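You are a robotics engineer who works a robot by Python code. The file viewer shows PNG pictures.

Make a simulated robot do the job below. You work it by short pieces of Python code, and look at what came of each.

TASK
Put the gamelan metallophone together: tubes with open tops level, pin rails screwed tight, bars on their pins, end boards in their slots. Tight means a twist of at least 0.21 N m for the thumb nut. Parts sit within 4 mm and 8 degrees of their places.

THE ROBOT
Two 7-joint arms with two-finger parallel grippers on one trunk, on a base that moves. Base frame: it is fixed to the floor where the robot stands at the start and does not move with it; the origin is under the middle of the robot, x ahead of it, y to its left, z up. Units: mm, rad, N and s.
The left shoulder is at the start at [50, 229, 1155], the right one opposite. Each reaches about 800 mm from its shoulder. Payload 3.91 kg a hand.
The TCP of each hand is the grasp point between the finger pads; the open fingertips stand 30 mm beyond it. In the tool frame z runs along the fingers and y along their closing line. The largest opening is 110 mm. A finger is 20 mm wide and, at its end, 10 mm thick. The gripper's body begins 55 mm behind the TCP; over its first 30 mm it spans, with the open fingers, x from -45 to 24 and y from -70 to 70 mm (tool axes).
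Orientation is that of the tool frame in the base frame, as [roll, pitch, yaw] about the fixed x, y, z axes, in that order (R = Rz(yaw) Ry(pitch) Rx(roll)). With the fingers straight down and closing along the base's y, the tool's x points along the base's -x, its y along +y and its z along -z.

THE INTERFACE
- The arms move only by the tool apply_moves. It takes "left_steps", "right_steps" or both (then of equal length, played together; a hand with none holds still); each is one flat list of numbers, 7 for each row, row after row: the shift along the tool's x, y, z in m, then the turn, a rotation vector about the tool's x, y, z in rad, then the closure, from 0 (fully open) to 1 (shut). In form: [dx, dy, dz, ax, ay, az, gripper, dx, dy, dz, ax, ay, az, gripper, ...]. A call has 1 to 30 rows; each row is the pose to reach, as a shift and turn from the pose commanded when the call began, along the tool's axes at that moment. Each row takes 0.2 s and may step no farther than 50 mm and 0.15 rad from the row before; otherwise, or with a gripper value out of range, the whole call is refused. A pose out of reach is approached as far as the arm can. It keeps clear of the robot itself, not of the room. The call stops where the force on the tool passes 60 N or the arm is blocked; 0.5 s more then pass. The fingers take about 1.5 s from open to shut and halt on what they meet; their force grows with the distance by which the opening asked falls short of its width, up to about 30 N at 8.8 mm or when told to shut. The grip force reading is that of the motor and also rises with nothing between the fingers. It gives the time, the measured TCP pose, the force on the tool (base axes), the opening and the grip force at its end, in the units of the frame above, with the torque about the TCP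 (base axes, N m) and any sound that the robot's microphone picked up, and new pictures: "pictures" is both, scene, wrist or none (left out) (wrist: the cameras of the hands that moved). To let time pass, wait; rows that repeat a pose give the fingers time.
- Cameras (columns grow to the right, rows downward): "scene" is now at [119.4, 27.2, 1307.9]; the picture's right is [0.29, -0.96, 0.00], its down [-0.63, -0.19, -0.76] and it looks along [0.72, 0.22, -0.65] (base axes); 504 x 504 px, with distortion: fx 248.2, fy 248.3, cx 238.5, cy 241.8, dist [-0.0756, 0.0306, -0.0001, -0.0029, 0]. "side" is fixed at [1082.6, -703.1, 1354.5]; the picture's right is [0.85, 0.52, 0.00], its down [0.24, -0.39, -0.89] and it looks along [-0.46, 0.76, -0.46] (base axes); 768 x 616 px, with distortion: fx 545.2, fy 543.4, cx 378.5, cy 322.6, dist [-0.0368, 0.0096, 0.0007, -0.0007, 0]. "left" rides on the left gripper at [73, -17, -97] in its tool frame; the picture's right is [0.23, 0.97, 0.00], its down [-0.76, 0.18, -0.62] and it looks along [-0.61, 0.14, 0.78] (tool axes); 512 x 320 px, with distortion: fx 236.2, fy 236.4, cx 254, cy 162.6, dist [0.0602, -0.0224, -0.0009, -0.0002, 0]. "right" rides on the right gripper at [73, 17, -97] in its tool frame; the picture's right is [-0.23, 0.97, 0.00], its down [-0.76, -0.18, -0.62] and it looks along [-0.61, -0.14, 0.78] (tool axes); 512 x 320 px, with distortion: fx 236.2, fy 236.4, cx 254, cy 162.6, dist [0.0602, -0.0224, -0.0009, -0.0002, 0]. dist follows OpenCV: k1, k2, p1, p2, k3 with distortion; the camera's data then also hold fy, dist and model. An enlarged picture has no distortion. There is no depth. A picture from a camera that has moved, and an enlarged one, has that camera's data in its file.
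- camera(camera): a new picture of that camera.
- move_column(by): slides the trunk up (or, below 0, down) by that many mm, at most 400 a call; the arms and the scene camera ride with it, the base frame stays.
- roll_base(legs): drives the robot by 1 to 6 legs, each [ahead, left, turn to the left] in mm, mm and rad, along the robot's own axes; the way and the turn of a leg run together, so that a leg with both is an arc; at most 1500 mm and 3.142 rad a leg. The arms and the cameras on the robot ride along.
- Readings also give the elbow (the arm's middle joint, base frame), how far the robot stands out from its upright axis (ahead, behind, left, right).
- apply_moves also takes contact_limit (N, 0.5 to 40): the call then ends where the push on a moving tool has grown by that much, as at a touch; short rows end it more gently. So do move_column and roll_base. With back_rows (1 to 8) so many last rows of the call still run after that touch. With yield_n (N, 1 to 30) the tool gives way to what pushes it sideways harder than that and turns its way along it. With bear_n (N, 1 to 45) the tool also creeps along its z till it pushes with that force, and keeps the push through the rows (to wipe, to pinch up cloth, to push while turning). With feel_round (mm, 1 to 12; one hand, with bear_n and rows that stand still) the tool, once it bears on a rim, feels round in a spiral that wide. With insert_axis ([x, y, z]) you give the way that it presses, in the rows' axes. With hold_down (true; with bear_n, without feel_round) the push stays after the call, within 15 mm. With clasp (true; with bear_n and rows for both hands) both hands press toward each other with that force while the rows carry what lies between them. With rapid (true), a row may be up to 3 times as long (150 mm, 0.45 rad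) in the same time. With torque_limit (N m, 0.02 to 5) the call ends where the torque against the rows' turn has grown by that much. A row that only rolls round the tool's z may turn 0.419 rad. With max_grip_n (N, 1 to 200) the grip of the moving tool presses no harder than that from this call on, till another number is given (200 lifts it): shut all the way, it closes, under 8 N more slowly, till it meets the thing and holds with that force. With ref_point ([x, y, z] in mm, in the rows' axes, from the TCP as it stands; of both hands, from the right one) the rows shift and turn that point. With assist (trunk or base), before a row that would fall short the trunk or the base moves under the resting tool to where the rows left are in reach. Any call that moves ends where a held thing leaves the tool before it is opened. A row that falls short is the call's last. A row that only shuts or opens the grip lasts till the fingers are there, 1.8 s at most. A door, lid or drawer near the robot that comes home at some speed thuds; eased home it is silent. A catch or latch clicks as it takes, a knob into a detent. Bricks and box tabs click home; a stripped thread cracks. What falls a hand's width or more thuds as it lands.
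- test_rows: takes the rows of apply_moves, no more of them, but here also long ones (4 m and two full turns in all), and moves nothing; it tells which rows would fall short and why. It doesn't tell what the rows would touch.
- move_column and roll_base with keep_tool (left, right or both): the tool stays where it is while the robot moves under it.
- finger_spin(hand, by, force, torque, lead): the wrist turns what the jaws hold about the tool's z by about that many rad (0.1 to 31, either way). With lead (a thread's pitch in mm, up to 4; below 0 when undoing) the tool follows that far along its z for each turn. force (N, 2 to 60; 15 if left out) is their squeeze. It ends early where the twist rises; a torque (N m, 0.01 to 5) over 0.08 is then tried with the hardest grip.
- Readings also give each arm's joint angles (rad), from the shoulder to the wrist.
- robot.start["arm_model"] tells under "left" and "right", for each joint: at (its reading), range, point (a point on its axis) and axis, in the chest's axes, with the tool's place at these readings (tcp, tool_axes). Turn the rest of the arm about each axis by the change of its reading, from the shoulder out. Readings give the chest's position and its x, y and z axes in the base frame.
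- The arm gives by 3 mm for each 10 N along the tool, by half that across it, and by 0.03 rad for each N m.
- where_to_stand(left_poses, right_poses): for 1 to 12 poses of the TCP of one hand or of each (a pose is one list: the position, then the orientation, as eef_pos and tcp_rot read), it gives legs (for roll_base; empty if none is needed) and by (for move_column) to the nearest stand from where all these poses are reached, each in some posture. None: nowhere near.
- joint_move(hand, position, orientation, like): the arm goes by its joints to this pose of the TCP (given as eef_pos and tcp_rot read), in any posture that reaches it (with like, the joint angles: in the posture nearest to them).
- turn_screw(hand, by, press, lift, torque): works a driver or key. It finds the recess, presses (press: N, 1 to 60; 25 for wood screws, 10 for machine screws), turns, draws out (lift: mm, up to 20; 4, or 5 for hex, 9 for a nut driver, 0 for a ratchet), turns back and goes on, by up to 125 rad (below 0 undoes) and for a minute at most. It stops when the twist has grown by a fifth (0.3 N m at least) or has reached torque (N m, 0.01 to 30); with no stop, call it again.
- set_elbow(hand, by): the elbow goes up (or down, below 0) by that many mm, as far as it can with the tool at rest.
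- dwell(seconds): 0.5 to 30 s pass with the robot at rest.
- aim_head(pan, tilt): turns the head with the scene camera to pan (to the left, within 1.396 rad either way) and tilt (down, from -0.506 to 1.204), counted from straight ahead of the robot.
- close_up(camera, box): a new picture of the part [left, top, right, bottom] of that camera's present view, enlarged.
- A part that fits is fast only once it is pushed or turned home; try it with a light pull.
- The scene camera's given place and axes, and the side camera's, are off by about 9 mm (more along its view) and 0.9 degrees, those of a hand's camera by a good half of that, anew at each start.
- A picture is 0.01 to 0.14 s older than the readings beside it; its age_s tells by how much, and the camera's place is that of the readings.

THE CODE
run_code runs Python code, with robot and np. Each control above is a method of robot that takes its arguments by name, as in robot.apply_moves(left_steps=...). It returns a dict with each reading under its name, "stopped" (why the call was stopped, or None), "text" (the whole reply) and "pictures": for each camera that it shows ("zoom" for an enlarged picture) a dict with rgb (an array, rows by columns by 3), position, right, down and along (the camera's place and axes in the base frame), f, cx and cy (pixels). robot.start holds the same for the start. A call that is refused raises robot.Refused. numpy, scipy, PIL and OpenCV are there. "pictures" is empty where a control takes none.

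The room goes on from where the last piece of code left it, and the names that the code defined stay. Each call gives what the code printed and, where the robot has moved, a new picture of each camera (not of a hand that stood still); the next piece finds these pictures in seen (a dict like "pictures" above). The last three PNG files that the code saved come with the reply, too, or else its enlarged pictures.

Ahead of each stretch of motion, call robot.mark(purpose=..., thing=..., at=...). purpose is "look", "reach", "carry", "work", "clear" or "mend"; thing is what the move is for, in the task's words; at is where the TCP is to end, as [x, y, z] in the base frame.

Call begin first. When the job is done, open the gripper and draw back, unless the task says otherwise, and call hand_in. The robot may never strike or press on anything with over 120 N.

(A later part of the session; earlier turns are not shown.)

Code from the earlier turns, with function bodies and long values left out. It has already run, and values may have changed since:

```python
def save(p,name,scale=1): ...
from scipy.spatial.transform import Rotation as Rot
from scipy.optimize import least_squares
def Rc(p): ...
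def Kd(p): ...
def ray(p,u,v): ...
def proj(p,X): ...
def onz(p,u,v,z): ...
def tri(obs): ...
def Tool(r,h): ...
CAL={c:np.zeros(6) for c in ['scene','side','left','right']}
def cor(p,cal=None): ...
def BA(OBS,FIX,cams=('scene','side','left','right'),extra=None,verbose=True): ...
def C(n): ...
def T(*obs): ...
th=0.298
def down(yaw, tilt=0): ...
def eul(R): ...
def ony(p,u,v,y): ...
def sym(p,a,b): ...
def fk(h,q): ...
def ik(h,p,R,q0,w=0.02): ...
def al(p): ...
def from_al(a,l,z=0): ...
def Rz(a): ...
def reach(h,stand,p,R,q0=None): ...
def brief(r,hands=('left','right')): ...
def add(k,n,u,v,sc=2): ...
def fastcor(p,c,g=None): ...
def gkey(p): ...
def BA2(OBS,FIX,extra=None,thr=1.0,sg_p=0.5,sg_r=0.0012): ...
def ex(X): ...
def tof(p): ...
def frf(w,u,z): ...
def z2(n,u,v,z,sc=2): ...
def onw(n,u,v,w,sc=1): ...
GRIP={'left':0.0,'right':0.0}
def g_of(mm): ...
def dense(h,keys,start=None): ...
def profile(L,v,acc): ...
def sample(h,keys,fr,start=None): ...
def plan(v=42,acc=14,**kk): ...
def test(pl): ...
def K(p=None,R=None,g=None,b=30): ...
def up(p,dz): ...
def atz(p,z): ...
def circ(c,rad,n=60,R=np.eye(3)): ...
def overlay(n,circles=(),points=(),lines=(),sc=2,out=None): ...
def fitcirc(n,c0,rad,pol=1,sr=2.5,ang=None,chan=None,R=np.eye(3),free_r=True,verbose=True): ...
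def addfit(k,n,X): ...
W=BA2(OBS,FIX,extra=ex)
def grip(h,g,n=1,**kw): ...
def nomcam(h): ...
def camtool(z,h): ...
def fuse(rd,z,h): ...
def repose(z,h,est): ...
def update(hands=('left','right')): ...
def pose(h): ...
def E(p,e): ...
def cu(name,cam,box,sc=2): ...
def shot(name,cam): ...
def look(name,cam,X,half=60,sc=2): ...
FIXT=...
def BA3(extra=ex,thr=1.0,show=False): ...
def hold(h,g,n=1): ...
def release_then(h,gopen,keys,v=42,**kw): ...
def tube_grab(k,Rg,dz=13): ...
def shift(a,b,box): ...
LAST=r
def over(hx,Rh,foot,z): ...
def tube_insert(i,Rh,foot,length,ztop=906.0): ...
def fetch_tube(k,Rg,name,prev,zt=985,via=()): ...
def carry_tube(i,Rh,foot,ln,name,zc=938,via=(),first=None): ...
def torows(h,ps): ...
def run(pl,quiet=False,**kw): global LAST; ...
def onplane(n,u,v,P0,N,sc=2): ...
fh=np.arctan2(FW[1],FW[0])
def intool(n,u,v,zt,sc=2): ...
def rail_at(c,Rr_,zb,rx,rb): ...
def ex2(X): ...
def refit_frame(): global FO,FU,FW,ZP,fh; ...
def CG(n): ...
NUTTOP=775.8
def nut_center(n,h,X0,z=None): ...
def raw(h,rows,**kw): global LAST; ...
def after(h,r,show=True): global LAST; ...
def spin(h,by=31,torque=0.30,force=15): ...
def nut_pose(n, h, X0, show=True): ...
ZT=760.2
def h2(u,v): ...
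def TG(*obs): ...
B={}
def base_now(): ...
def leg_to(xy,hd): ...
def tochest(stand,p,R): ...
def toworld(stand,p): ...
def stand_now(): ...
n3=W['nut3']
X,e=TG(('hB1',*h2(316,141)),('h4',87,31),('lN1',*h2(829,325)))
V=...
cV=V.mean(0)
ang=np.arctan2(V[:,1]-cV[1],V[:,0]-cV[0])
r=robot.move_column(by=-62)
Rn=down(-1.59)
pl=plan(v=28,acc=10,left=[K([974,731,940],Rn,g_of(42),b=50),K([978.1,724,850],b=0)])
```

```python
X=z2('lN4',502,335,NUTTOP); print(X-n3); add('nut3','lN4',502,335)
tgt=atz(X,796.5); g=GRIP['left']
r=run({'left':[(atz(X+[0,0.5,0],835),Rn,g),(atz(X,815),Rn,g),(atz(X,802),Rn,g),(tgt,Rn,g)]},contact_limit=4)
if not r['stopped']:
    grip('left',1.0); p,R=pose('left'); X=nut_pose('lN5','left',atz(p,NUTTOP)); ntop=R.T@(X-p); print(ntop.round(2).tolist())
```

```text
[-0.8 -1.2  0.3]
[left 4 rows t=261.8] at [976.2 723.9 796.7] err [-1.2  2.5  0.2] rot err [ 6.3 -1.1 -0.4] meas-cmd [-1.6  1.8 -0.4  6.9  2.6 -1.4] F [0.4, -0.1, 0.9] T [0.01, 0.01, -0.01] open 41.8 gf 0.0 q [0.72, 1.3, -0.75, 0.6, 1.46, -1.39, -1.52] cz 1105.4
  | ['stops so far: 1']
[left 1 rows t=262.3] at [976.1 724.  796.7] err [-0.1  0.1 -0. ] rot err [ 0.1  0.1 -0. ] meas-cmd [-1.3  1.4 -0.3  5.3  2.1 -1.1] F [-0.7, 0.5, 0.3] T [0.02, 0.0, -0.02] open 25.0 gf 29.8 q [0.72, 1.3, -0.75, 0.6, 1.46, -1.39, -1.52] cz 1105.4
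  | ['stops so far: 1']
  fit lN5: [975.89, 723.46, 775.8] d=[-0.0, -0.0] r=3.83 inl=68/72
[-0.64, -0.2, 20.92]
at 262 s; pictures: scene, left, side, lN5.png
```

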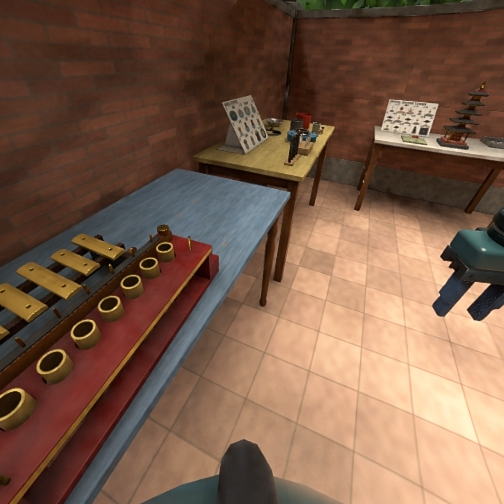

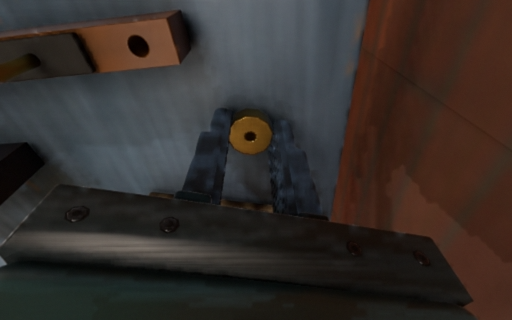

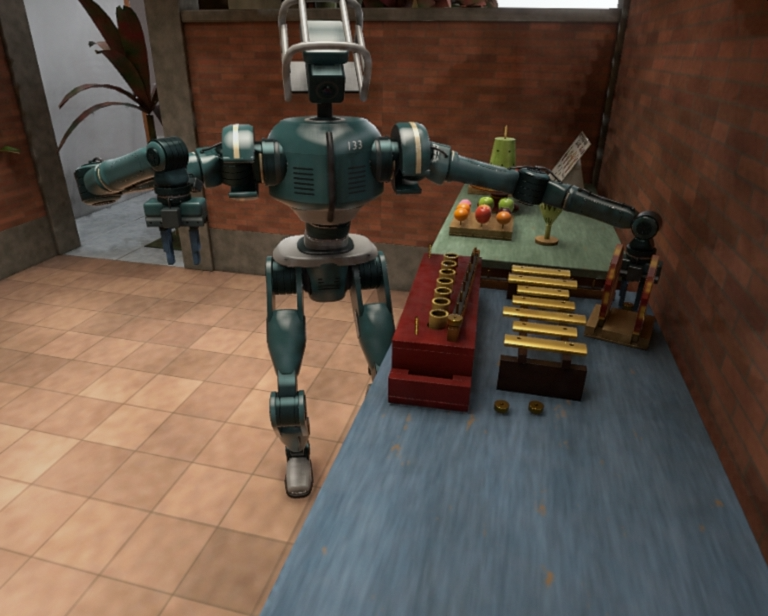

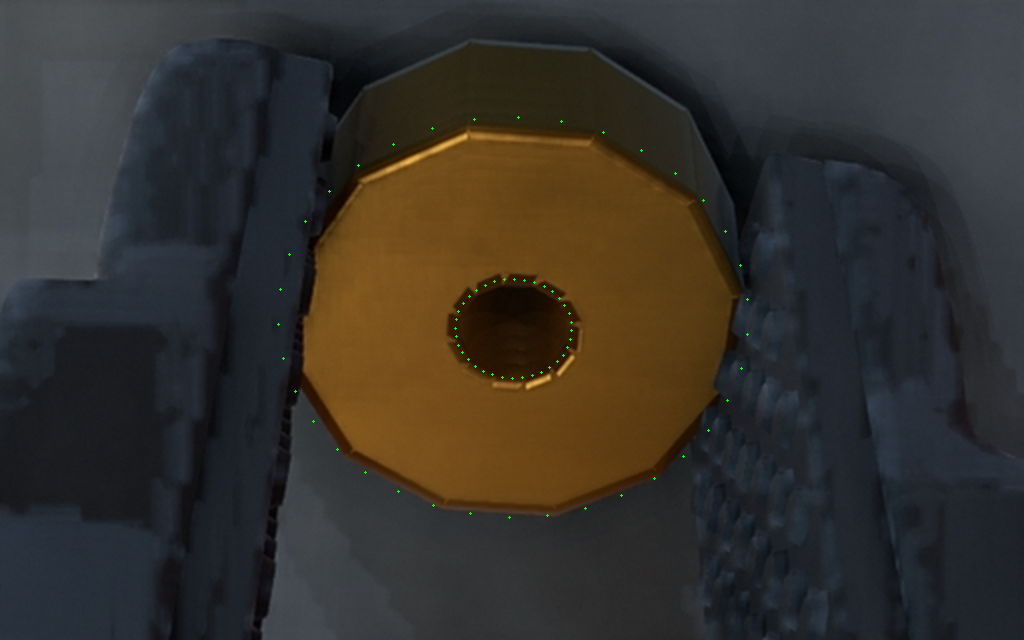

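```python
for n,vs in [('lN4',[(486,155),(583,172),(657,234),(684,321),(664,407),(604,471),(521,496),(431,484),(359,431),(323,350),(335,261),(394,186)]),('lN5',[(469,126),(596,133),(696,196),(741,297),(658,477),(556,515),(443,509),(349,457),(356,178)]),('rNCg',[(476,78),(625,96),(760,424),(668,514),(543,553),(412,537),(299,470),(335,131),(246,238)])]:
    V=np.array([z2(n,u,v,NUTTOP-0.6)[:2] for u,v in vs]); so=least_squares(lambda x:np.linalg.norm(V-x[:2],axis=1)-x[2],[*V.mean(0),14]); print(n,so.x.round(2).tolist(),np.abs(so.fun).max().round(2))
def frstand(w,u,dh,cz): a=al(frf(w,u,0)); return (a[0],a[1],fh+dh,cz)
stM=frstand(-352,45,0,1105); print(stM, leg_to(from_al(*stM[:2]),stM[2]))
qL=np.array([1.2,0.6,-1.4,1.9,1.5,-1.6,-0.5]); qRr=np.array(LAST['right_joint angles'])
ST={k:W[f'stud_{k}_top'].copy() for k in('RN','RF','LN','LF')}
r1c=(W['rail1N']+W['rail1F'])/2; cN=(ST['RN']+ST['LN'])/2
for nm,h,p_,R_ in [('LF','left',atz(ST['LF'],945),down(fh)),('LN','left',atz(ST['LN'],945),down(fh)),('rail1','left',atz(r1c,795),down(0.315)),('near rail','left',atz(cN,915),down(-1.168)),('near rail hi','left',atz(cN,985),down(-1.168)),
    ('RN','right',atz(ST['RN'],945),down(fh)),('RN hi','right',atz(ST['RN'],985),down(fh)),('LN','right',atz(ST['LN'],945),down(fh+1)),('LN hi','right',atz(ST['LN'],985),down(fh+1)),('nutB','right',atz(W['nutB'],796),down(fh))]:
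    print(nm,h,reach(h,stM,p_,R_,qL if h=='left' else qRr))
for i in range(1,8):
    c=(W[f'k{i}n']+W[f'k{i}f'])/2; print(i,tof(c),np.linalg.norm(W[f'k{i}n']-W[f'k{i}f']).round(1),reach('left',stM,atz(c,880),down(th),qL)[:2],reach('right',stM,atz(c,880),down(th),qRr)[:2])
```

```text
lN4 [977.4, 721.13, 13.86] 0.1
lN5 [976.1, 722.88, 13.81] 0.24
rNCg [992.18, 73.84, 14.12] 0.07
(np.float64(345.4938069463542), np.float64(141.9984011495327), np.float64(0.3496134339404302), 1105) [145.08956023064258, -216.70780423194947, 1.2006134339404302]
LF left (366, np.float64(0.0), [1.4, 0.77, -1.27, 1.99, 1.53, -1.79, 1.19], [283.0, 432.0, -34.0])
LN left (254, np.float64(0.0), [1.42, 0.9, -1.29, 2.42, 1.64, -1.75, 1.51], [256.0, 460.0, -25.0])
rail1 left (529, np.float64(0.0), [1.21, 0.68, -1.33, 1.18, 1.31, -1.47, 0.45], [289.0, 408.0, -85.0])
near rail left (375, np.float64(0.0), [1.39, 0.12, -1.42, 1.95, 1.45, -1.76, 0.29], [356.0, 247.0, -53.0])
near rail hi left (381, np.float64(0.0), [1.56, 0.11, -1.33, 1.93, 1.64, -1.8, 0.31], [360.0, 242.0, 0.0])
RN right (270, np.float64(0.0), [1.16, 1.19, -0.99, 2.36, -1.54, 1.81, -2.02], [173.0, -511.0, -42.0])
RN hi right (278, np.float64(0.0), [1.26, 1.16, -0.94, 2.33, -1.42, 1.9, -1.99], [184.0, -507.0, -30.0])
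LN right (466, np.float64(0.0), [1.52, -0.27, -1.44, 1.54, -1.63, 1.72, -2.34], [343.0, -127.0, -13.0])
LN hi right (471, np.float64(0.0), [1.64, -0.27, -1.4, 1.52, -1.52, 1.73, -2.34], [342.0, -126.0, 22.0])
nutB right (517, np.float64(0.0), [1.14, 0.71, -1.23, 1.26, -1.89, 1.52, -2.64], [277.0, -418.0, -97.0])
1 [226.1 243.1 860.6] 92.4 (530, np.float64(0.0)) (680, np.float64(61.2))
2 [225.3 175.2 860.7] 104.2 (538, np.float64(0.0)) (639, np.float64(25.0))
3 [221.9 109.1 860.6] 73.9 (550, np.float64(0.0)) (601, np.float64(0.0))
4 [218.4  43.4 860.5] 86.1 (570, np.float64(0.0)) (569, np.float64(0.0))
5 [214.8 -22.7 860.6] 110.2 (597, np.float64(0.0)) (543, np.float64(0.0))
6 [211.3 -88.5 860.6] 80.2 (629, np.float64(19.3)) (523, np.float64(0.0))
7 [ 207.4 -155.   860.6] 97.9 (667, np.float64(53.6)) (511, np.float64(0.0))
at 262 s; pictures: none, as the robot has not moved
```

```python
FIXT.append(('lN5',*proj(C('lN5'),X)[0],[0,0,20.9],[2,.15,.8]))
FIXT.append(('rNCg',*h2(510,332),[0,0,19.45],[2,.15,.8]))
_ex2=ex2
import inspect
def BA4():
    # soft prior on the hand cameras' offset along their view, from the nut's size
    for h,v in(('left',-5.5),('right',2.9)): PRI[h]=v
    BA3(extra=ex2); refit_frame()
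PRI={}
_ls=least_squares
def least_squares(f,x0,**kw):
    if kw.get('max_nfev')==15 and PRI:
        cams=list(CAL); g=lambda x: np.r_[f(x),[(x[6*cams.index(h)+2]-v)/0.4 for h,v in PRI.items()]]
        return _ls(g,x0,**kw)
    return _ls(f,x0,**kw)
BA4()
p,R=pose('left'); X=nut_pose('lN5','left',atz(p,NUTTOP),show=False); ntop=R.T@(X-p); nbot=ntop+R.T@np.array([0,0,ZT-NUTTOP]); print(ntop.round(2).tolist(),nbot.round(2).tolist())
ST={k:W[f'stud_{k}_top'].copy() for k in('RN','RF','LN','LF')}
robot.mark(purpose='carry',thing='thumb nut',at=atz(ST['LF'],946).tolist())
pl=plan(v=38,acc=10,left=[K([974,730,915],Rn,b=40),K([860,700,1005],down(-1.35),b=90),K(from_al(800,157,1000),down(-0.15))]); test(pl); run(pl)
```

```text
rms 0.27 tool [0.8 0.8 1.4 1.6 0.5 0.6 0.5 0.4 0.3 1.2]
   stud_RF_base h3 [0.9 0.9]
   stud_LN_top h1 [ 1.2 -0.3]
   stud_LN_base s1 [0.5 1.3]
   stud_LF_base s1 [0.9 0.5]
   tubeG h9 [ 0.2 -1.2]
scene [-5.23, 5.02, 15.85] [0.45, 0.69, -1.27]
side [-5.1, -3.07, -2.56] [0.3, 0.26, -0.46]
left [2.35, -0.03, -4.76] [-0.63, -0.08, 0.31]
right [0.32, 2.57, 2.18] [-0.36, 0.08, 0.12]
[-0.41, -0.02, 20.92] [-0.51, -0.04, 36.52]
every row is in reach
[left 21 rows t=266.9] at [717.4 384.3 999.1] err [-1.2 -0.7 -0.9] rot err [-1.  -3.9 -6.9] meas-cmd [-1.2 -0.7 -0.9 -1.  -3.9 -6.9] F [-0.7, 0.7, -0.2] T [-0.01, 0.01, 0.02] open 25.0 gf 30.0 q [1.3, 1.16, -0.95, 1.95, 1.6, -1.95, 1.46] cz 1105.2
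  | ['stops so far: 1']
at 267 s; pictures: scene, left, side, 368_zoom.png
```

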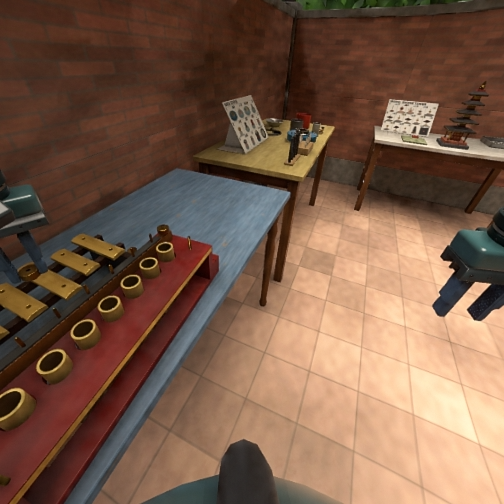

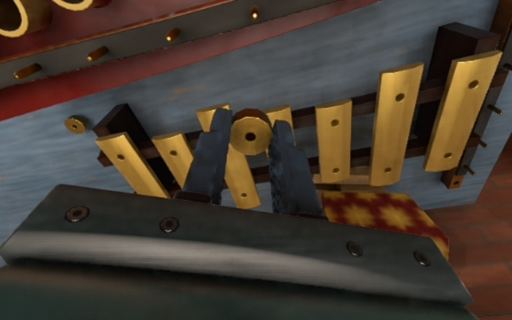

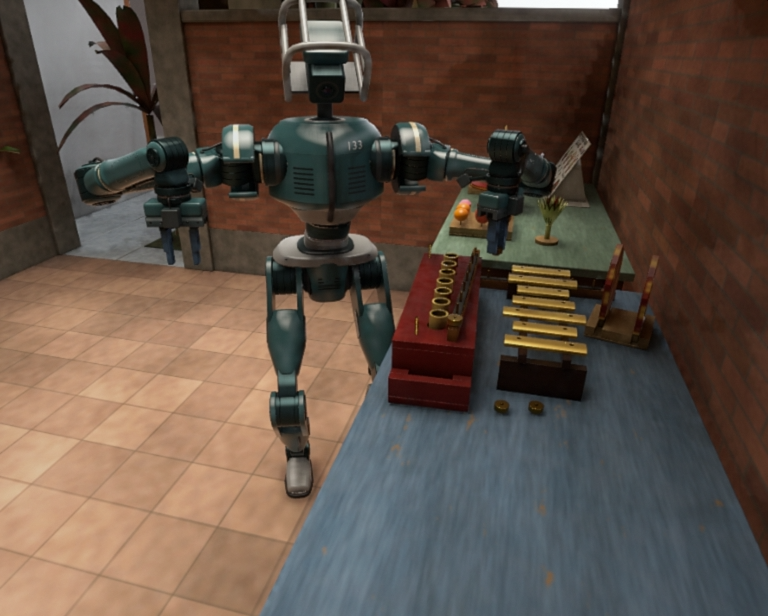

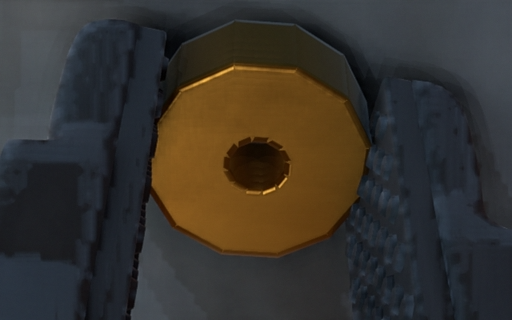

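```python
for k in('k1n','k1f','k2n','k2f','k3n'):
    look('lK'+k,'left',W[k],half=30,sc=0); X=fitcirc('lK'+k,W[k],4.4,pol=1,sr=2); addfit(k,'lK'+k,X)
stM=frstand(-350,45,0,1105)
r=robot.roll_base(legs=[leg_to(from_al(*stM[:2]),stM[2])]); after(None,r); print(stand_now(),stM)
s=ST['LF']; RS=down(fh+1.25)
pl=plan(left=[K(over(s,RS,nbot,960),RS,b=12),K(over(s,RS,nbot,947))]); test(pl); run(pl)
p,R=pose('left'); look('lS1','left',[s,p+R@ntop],half=40); overlay('lS1',points=[s,p+R@ntop],circles=[(s,2)])
```

```text
fit lKk1n: [719.24, 606.87, 860.75] d=[-0.2, -0.8] r=4.55 inl=71/72
  fit lKk1f: [806.94, 633.78, 860.73] d=[-0.89, -1.12] r=4.49 inl=71/72
  fit lKk2n: [736.18, 541.09, 860.86] d=[-0.18, -0.74] r=4.60 inl=71/72
  fit lKk2f: [835.33, 571.61, 860.76] d=[-0.58, -0.86] r=4.52 inl=69/72
  fit lKk3n: [770.13, 482.61, 860.73] d=[-0.12, -0.51] r=4.67 inl=64/72
[left t=270.2] at [554.9 684.  999.1] tilt [-4.8  0.9] F [0.4, -0.1, -0.5] T [0.01, -0.07, -0.01] open 25.0 gf 30.7 q [1.29, 1.15, -0.95, 1.95, 1.6, -1.95, 1.46] cz 1103.6
[right t=270.2] at [732.7  52.4 989. ] tilt [-2.2 -0.1] F [0.2, 0.2, 1.4] T [-0.02, 0.03, 0.02] open 41.2 gf 0.1 q [1.23, 1.31, -0.92, 2.15, -1.47, 1.88, -2.17] cz 1103.6
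  | ['stops so far: 1']
(np.float64(345.5398733658531), np.float64(140.01759144589724), 0.35, 1103.6) (np.float64(347.4192423220882), np.float64(142.1054536886896), np.float64(0.3497955676684018), 1105)
every row is in reach
[left 8 rows t=272.3] at [615.3 536.  983.1] err [-0.7  2.2 -0.5] rot err [-0.6  3.4  3.3] meas-cmd [-0.7  2.2 -0.5 -0.6  3.4  3.3] F [0.6, -0.3, 0.4] T [0.01, -0.01, 0.0] open 25.0 gf 30.6 q [1.59, 0.79, -1.38, 1.97, 1.67, -1.76, 2.45] cz 1107.3
  | ['stops so far: 1']
at 272 s; pictures: scene, right, left, side, lS1.png
```

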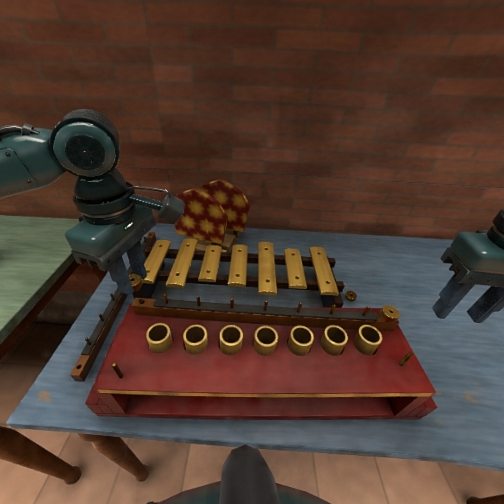

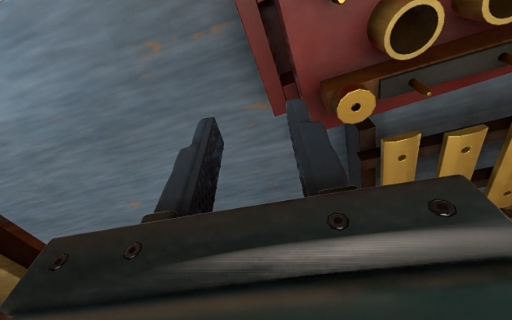

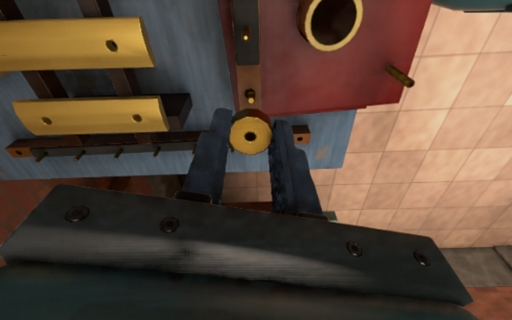

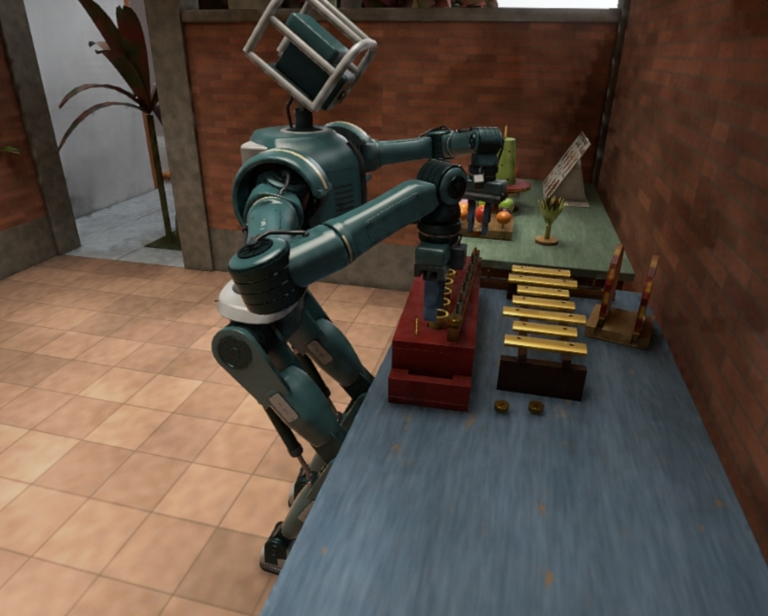

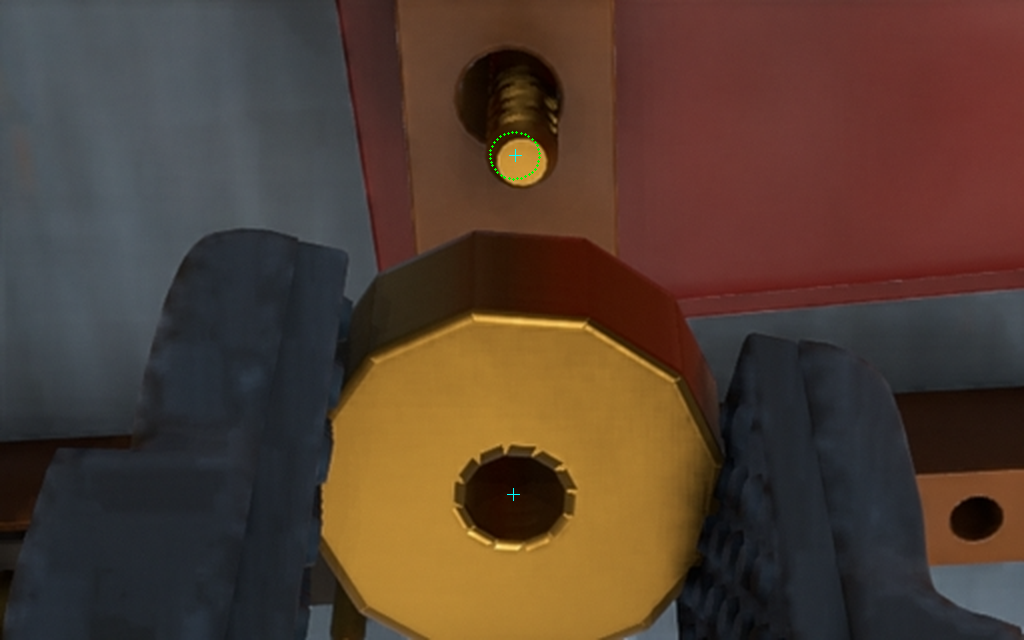

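```python
def nut_down(h,sm,RS,nbot):
    g=GRIP[h]; zs=[935,926,920,918,916.5,915.5,914.5,913.5,912.5,911.5,910.5,909.5,908.5,907.5,906.5]
    r=run({h:[(over(sm,RS,nbot,z),RS,g) for z in zs]},contact_limit=3)
    p,R=pose(h); print('nut bottom',p+R@nbot,'stud',sm); return (p+R@nbot)[2]
sm=z2('lS1',522,162,s[2]); print(sm-s); add('stud_LF_top','lS1',522,162)
cu('lS1b','left',[200,0,440,120])
zb=nut_down('left',sm,RS,nbot)
cu('lS2b','left',[200,0,440,150]); p,R=pose('left'); look('sS5','scene',atz(s,915),half=22,sc=1); overlay('sS5',points=[s,p+R@ntop],sc=1)
```

```text
[-0.7  0.4  0. ]
[left 15 rows t=275.8] at [615.4 532.7 946.9] err [ 0.1 -1.6  3.9] rot err [ 2.7 -4.9  0.2] meas-cmd [-0.3  0.   0.   2.2 -2.3  2.6] F [0.0, 1.2, 0.0] T [0.02, 0.07, 0.01] open 25.0 gf 29.7 q [1.52, 0.79, -1.42, 2.0, 1.59, -1.69, 2.45] cz 1107.3
  | ['stops so far: 1', "stopped in row 13 (left hand): the force on the tool changed by as much as was asked; the commanded pose now lies on the row's line, as far along as the tool got"]
nut bottom [615.6 533.3 910.4] stud [615.3 534.8 915.2]
at 276 s; pictures: scene, left, side, lS1b.png, lS2b.png, sS5.png
```

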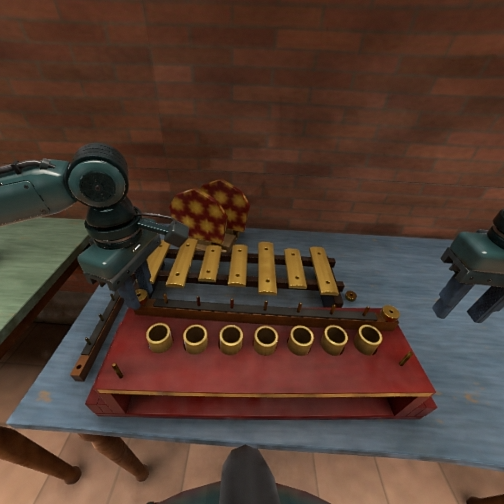

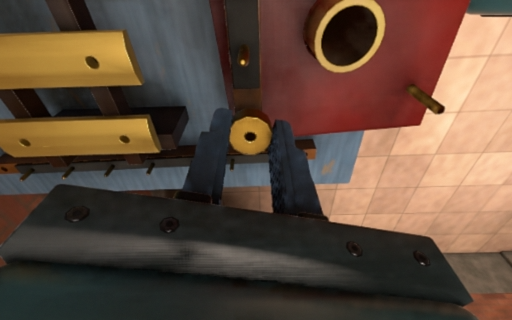

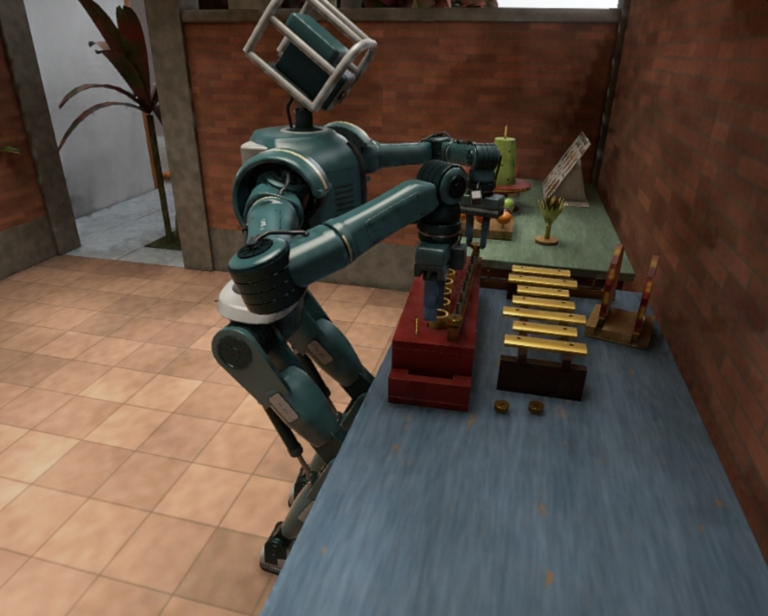

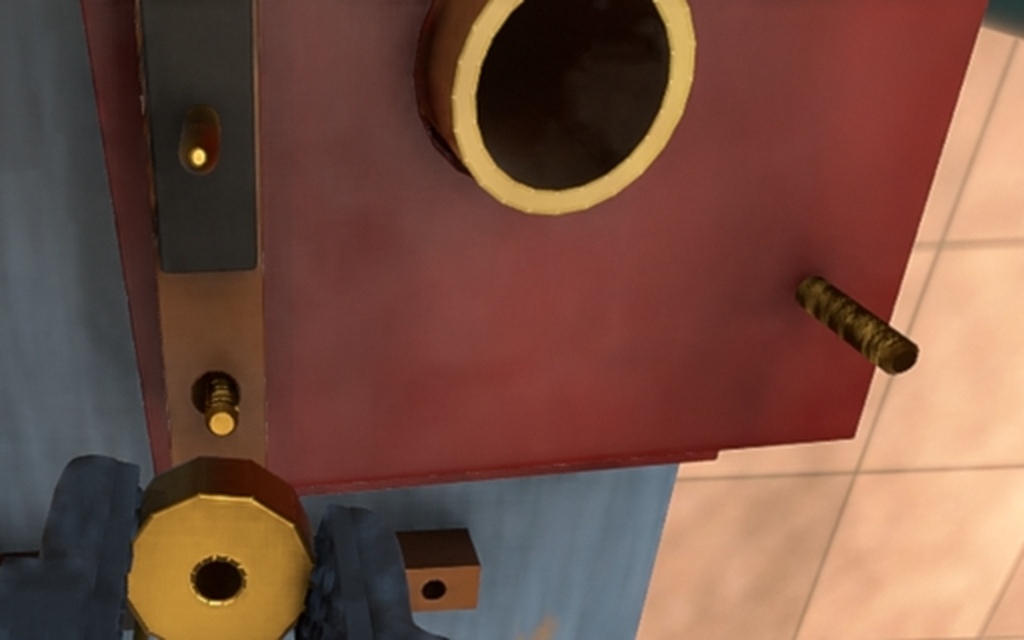

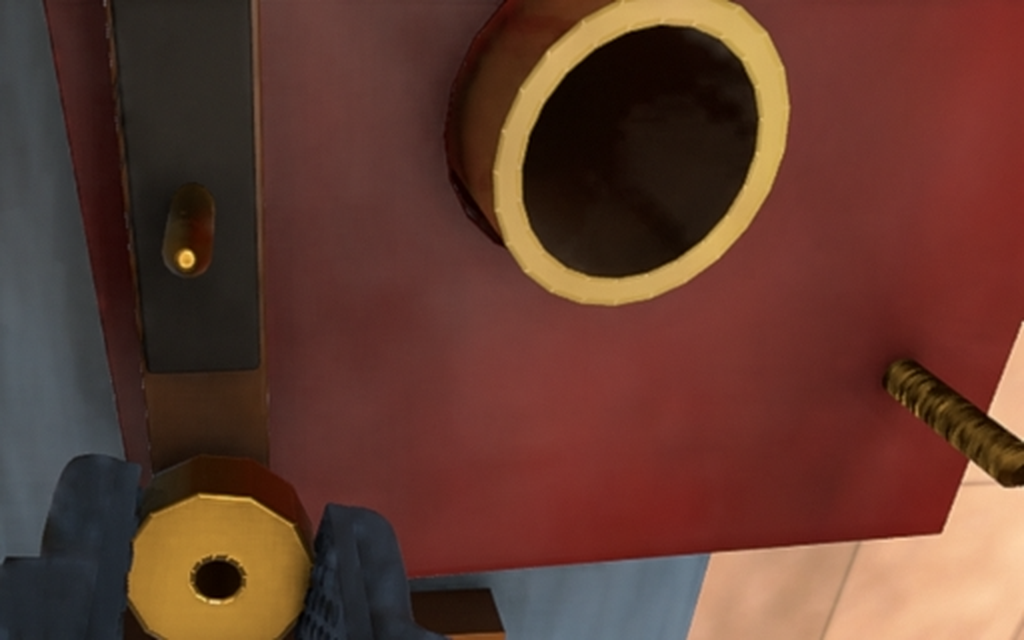

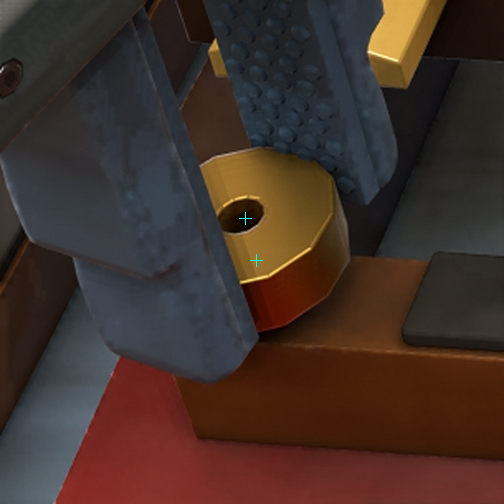

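```python
add('stud_LN_top','lS1b',902,358); add('rail1N','lS1b',433,589); add('topLN','lS1b',853,437)
robot.mark(purpose='work',thing='thumb nut',at=atz(s,941).tolist())
angs=[0,0]+list(np.cumsum([.15,.3]+[.38]*11+[.25,.1]))
r=raw('left',[[0,0,0,0,0,a,1.0] for a in angs],bear_n=4)
p,R=pose('left'); print('nut bottom',p+R@nbot)
r=spin('left'); print('nut bottom',pose('left')[0]+pose('left')[1]@nbot)
cu('sS6','side',[460,235,495,265],1)
```

```text
[left t=279.8] at [616.9 533.8 945.1] tilt [8.  1.9] F [2.0, 4.3, 1.8] T [0.03, -0.17, -0.01] open 25.0 gf 29.8 q [1.43, 0.78, -1.31, 2.0, 1.54, -1.76, -2.52] cz 1107.3
  | ['stops so far: 1']
nut bottom [616.7 534.  908.6]
[left t=345.5] at [616.1 535.2 944.3] tilt [  1.7 -14.5] F [0.3, 0.5, 0.7] T [0.0, -0.02, 0.02] open 39.4 gf 0.0 q [1.23, 0.73, -1.06, 2.0, 1.45, -1.91, -2.57] cz 1107.3
  | ['stops so far: 1', 'fingers rolled: 18.85', 'strokes: 7']
nut bottom [615.6 534.8 907.8]
at 346 s; pictures: scene, left, side, sS6.png
```

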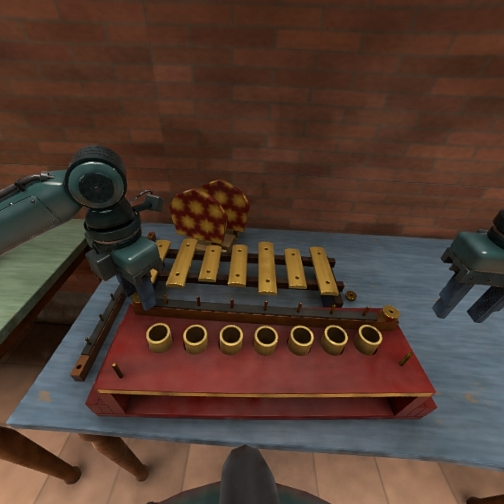

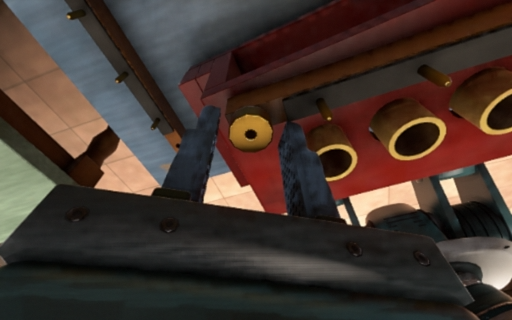

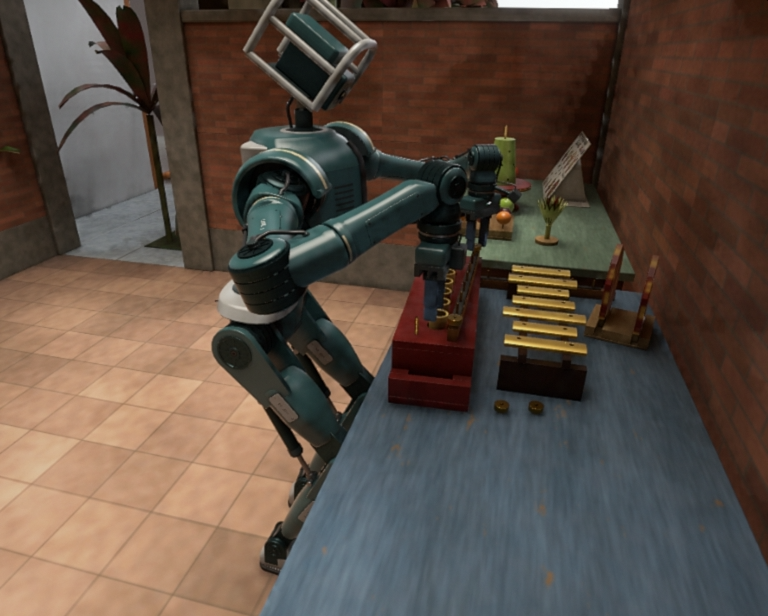

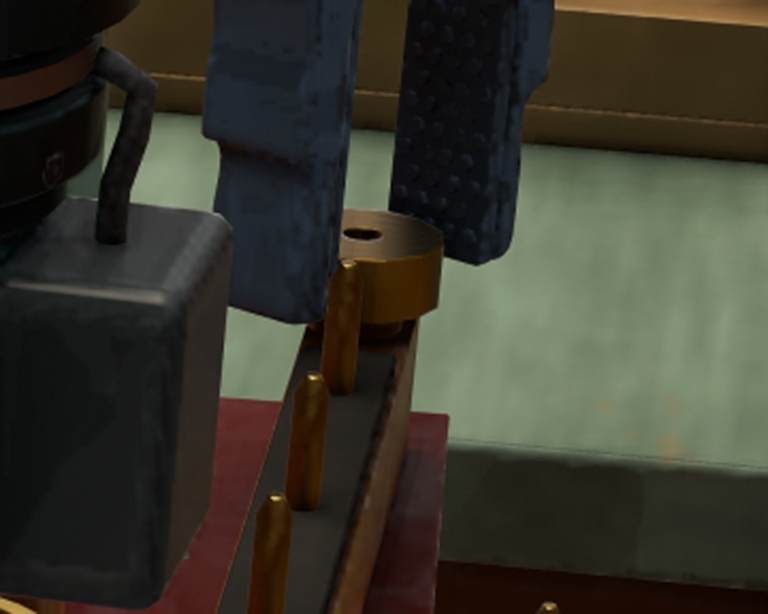

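```python
def height_on_axis(n,u,v,s,sc=1):
    o,d=ray(CG(n),(u+.5)/sc-.5,(v+.5)/sc-.5); k=((s-o)[:2]@d[:2])/(d[:2]@d[:2]); X=o+k*d; return X[2],np.linalg.norm((X-s)[:2])
print('LF nut top',height_on_axis('sS6',361,234,s),'RF nut top',height_on_axis('sS4',382,274,ST['RF']))
p,R=pose('left'); X=nut_pose('lS3','left',atz(p,921)); print(R.T@(X-p),X-s)
```

```text
LF nut top (np.float64(921.6704290941186), np.float64(0.302459947187871)) RF nut top (np.float64(921.5923751565484), np.float64(0.20114369500023346))
  fit lS3: [615.58, 534.61, 921.0] d=[-0.0, 0.0] r=3.91 inl=66/72
[-0.5  0.3 23.3] [-0.4  0.2  5.8]
at 346 s; pictures: lS3.png
```

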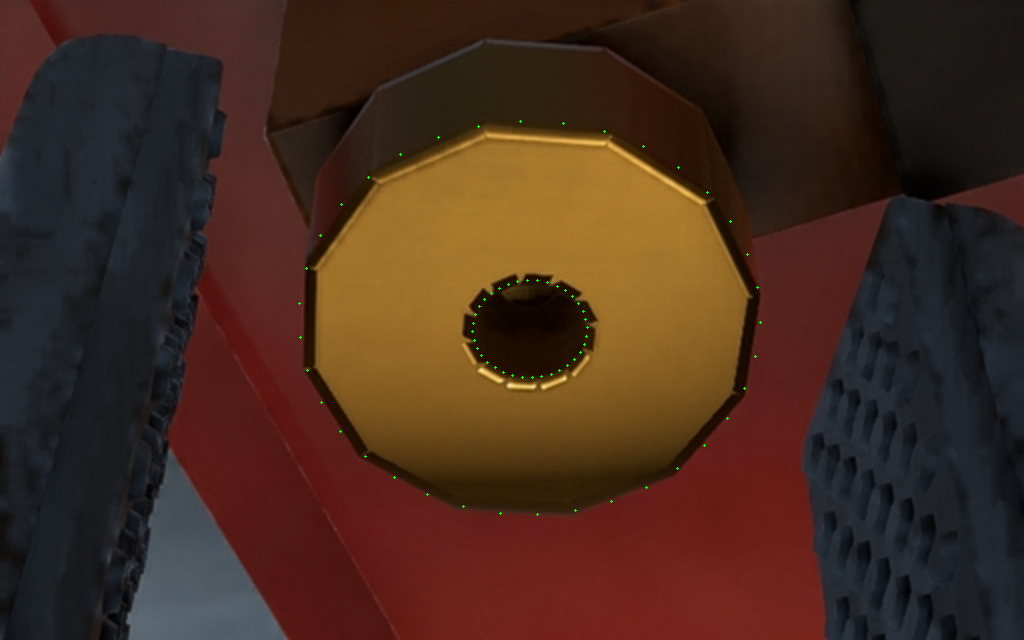

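```python
def yaw_of(R): return np.arctan2(-R[1,0],-R[0,0])
run({'left':[(atz(X,942.2),Rot.from_rotvec(0.7*Rot.from_matrix(down(yaw_of(R))@R.T).as_rotvec()).as_matrix()@R,GRIP['left'])]})
r=spin('left')
cu('sS7','side',[460,235,495,265],1)
```

```text
[left 1 rows t=346.2] at [616.  533.6 942.4] err [ 0.4 -1.   0.2] rot err [-2.6  3.4 -1.7] meas-cmd [ 0.4 -1.   0.2 -2.6  3.4 -1.7] F [0.4, -0.4, -0.8] T [0.0, -0.03, 0.0] open 39.4 gf 0.1 q [1.26, 0.73, -1.1, 1.99, 1.46, -1.89, -2.56] cz 1104.3
  | ['stops so far: 1']
[left t=379.9] at [615.9 533.6 942.5] tilt [ 2.4 -4.2] F [-0.2, -0.7, 0.7] T [0.01, -0.01, 0.0] open 39.9 gf 0.1 q [1.14, 0.68, -0.96, 2.0, 1.39, -1.99, -0.34] cz 1104.6
  | ['stops so far: 1', 'fingers rolled: 3.997', 'strokes: 4', 'stopped: the twist at the wrist rose to the torque asked for']
at 380 s; pictures: scene, left, side, sS7.png
```

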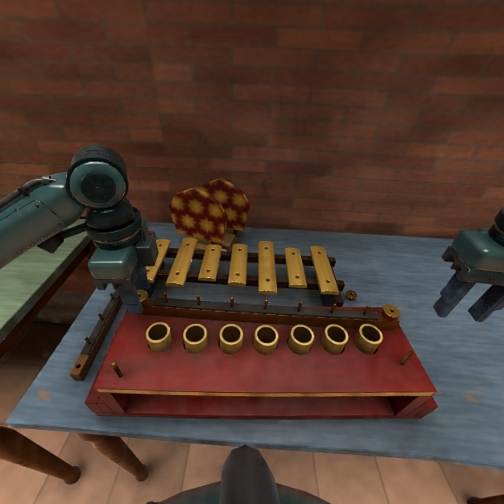

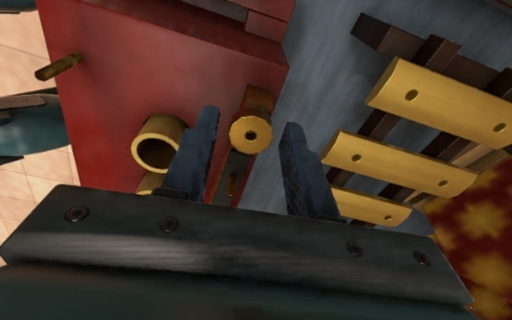

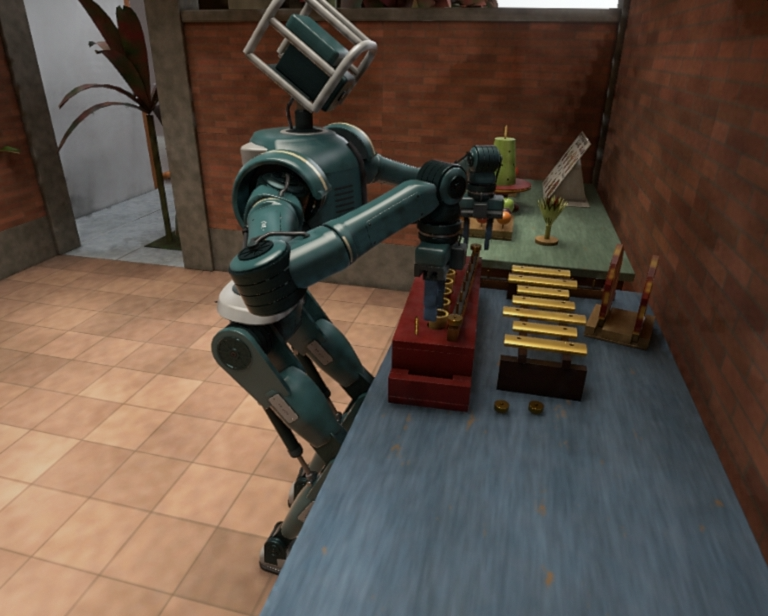

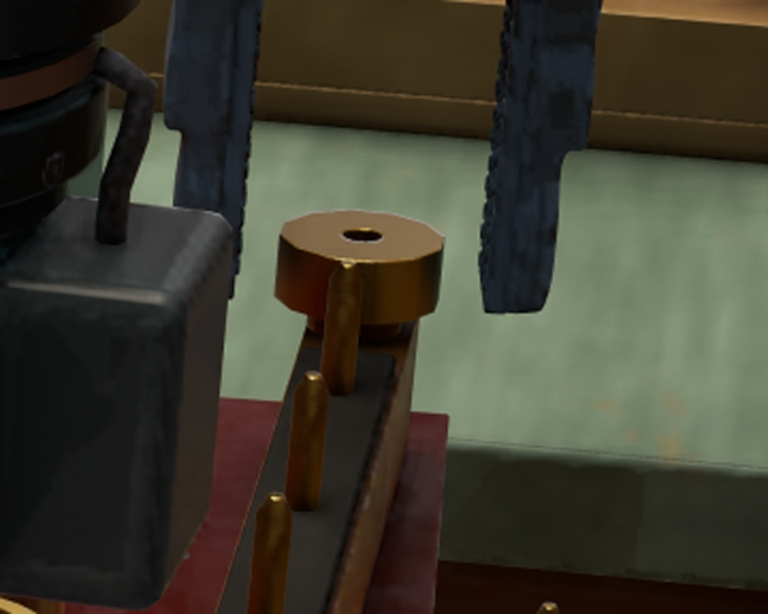

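```python
shot('lF','left')
for uv in[(55,184),(430,234)]: print('body edge',intool('lF',*uv,-55,1))
r1c=(W['rail1N']+W['rail1F'])/2; r1u=W['rail1F']-W['rail1N']; r1u[2]=0; r1u/=np.linalg.norm(r1u); r1l=np.array([-r1u[1],r1u[0],0]); y1=np.arctan2(r1u[1],r1u[0]); print(r1c,y1)
def rel(X): return np.array([(X-r1c)@r1u,(X-r1c)@r1l,X[2]])
print('k1 corners',[rel(z2('lN2',u,v,857)) for u,v in[(188,390),(247,489),(603,370)]],[rel(z2('l4',u,v,857)) for u,v in[(851,217),(818,600),(709,182),(706,576)]])
print('runner ends',[rel(z2('lN2',u,v,850)) for u,v in[(243,319),(285,316),(476,301),(517,296)]])
print('bar section',[ (T(('h11',*h2(406,394)),('s2',196,241)) ) ], z2('h11',406,394,857),z2('h11',523,398,857), np.linalg.norm(z2('h11',406,394,857)-z2('h11',523,398,857)))
```

```text
body edge [ 21.8 -55.9 -55. ]
body edge [ 23.9  54.4 -55. ]
[718.1 698.3 785.4] 0.31563727982803
k1 corners [array([-50.1, -65.7, 857. ]), array([ -52.4, -104.2,  857. ]), array([ 93.7, -71.7, 857. ])] [array([-51.9, -67.1, 857. ]), array([ 91.3, -69.2, 857. ]), array([ -51.8, -105.5,  857. ]), array([  90.1, -108. ,  857. ])]
runner ends [array([-22.8, -46.2, 850. ]), array([ -8.3, -46.5, 850. ]), array([ 57.1, -47.5, 850. ]), array([ 71.2, -47.1, 850. ])]
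bar section [array([757.3, 360.7, 855.6])] [757.2 360.8 857. ] [769.3 325.2 857. ] 37.65087871251142
at 380 s; pictures: none, as the robot has not moved
```

```python
p,R=pose('left'); robot.mark(purpose='clear',thing='thumb nut',at=up(p,50).tolist()); R1=down(y1)
robot.mark(purpose='reach',thing='front pin rail',at=atz(r1c,803).tolist())
pl=plan(left=[K(up(p,48),R,b=25),K(atz(r1c-12*r1u+10*r1l,960),R1,g_of(36),b=50),K(atz(r1c+2*r1l,858))]); test(pl); run(pl)
cu('lR1','left',[120,0,400,200])
```

```text
every row is in reach
[left 18 rows t=384.0] at [716.8 701.5 857.8] err [-0.7  1.3 -0.2] rot err [-4.4  4.2 -0.3] meas-cmd [-0.7  1.3 -0.2 -4.4  4.2 -0.3] F [-0.4, -0.3, 0.3] T [0.0, -0.03, 0.0] open 36.5 gf 0.1 q [1.33, 0.72, -1.36, 1.25, 1.39, -1.57, 0.48] cz 1107.3
  | ['stops so far: 1']
at 384 s; pictures: scene, left, side, lR1.png
```

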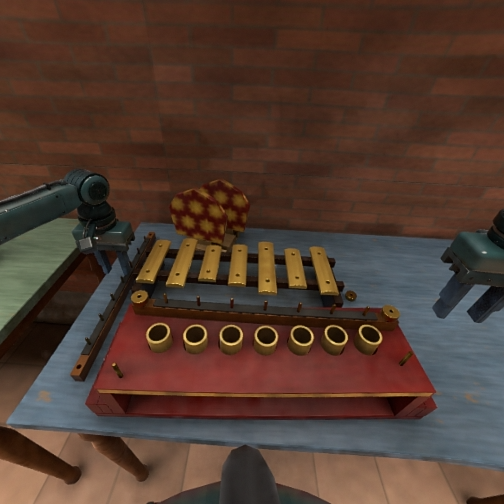

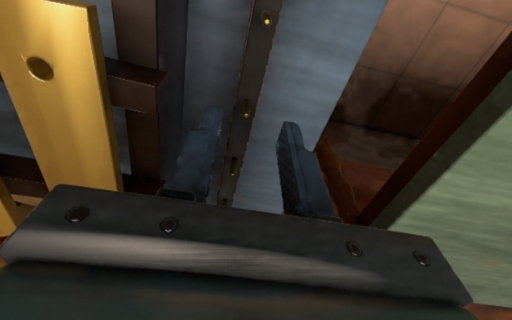

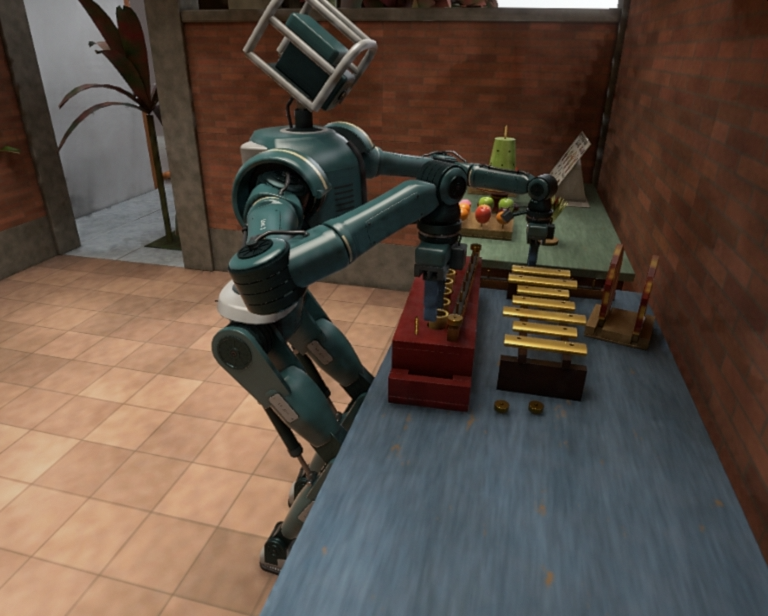

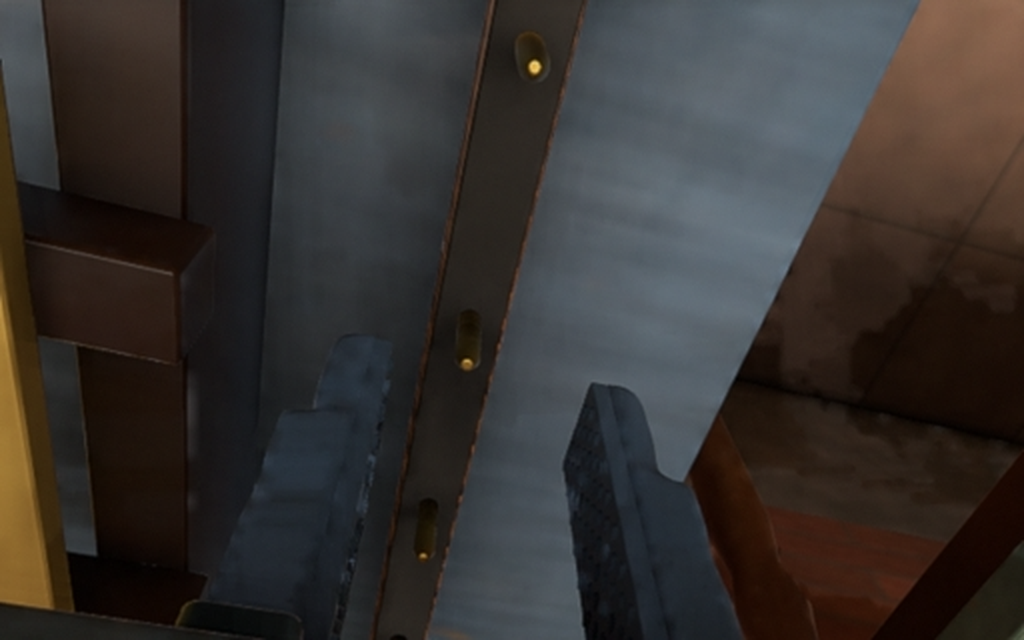

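```python
tips=[z2('lR1',u,v,811) for u,v in[(535,67),(466,365),(423,556)]]
for q in tips: print(rel(q))
X,e=TG(('lR1',*h2(175,272)),('lN2',*h2(243,319))); print('runner',rel(X),e)
cc=np.mean(tips,axis=0); tgt=atz(cc+1.0*r1l,803); g=GRIP['left']
r=run({'left':[(atz(tgt,835),R1,g),(atz(tgt,815),R1,g),(atz(tgt,807),R1,g),(tgt,R1,g)]},contact_limit=4)
if not r['stopped']:
    grip('left',1.0); cu('lR2','left',[150,0,370,215])
```

```text
[-56.3   0.1 811. ]
[  0.3  -0.2 811. ]
[ 55.7  -0.1 811. ]
runner [-24.3 -47.6 848.3] [0.056038790990439805, 0.05603879099049562]
[left 4 rows t=386.7] at [717.3 698.5 802.4] err [-0.5 -0.7 -0.6] rot err [ 7.  -4.1  0.1] meas-cmd [-1.   0.3 -0.7  3.7 -1.  -0.1] F [0.1, 0.6, -0.4] T [-0.01, 0.02, 0.01] open 36.5 gf 0.0 q [1.24, 0.69, -1.38, 1.21, 1.33, -1.46, 0.47] cz 1107.2
  | ['stops so far: 1']
[left 1 rows t=387.4] at [717.4 698.4 802.3] err [ 0.1 -0.1 -0.1] rot err [ 0.1 -0.1 -0.1] meas-cmd [-0.6  0.1 -0.6  2.8 -0.8 -0.2] F [-0.4, -0.5, -0.1] T [0.0, 0.05, 0.0] open 17.2 gf 30.1 q [1.24, 0.69, -1.38, 1.21, 1.33, -1.46, 0.47] cz 1107.2
  | ['stops so far: 1']
at 387 s; pictures: scene, left, side, lR2.png
```

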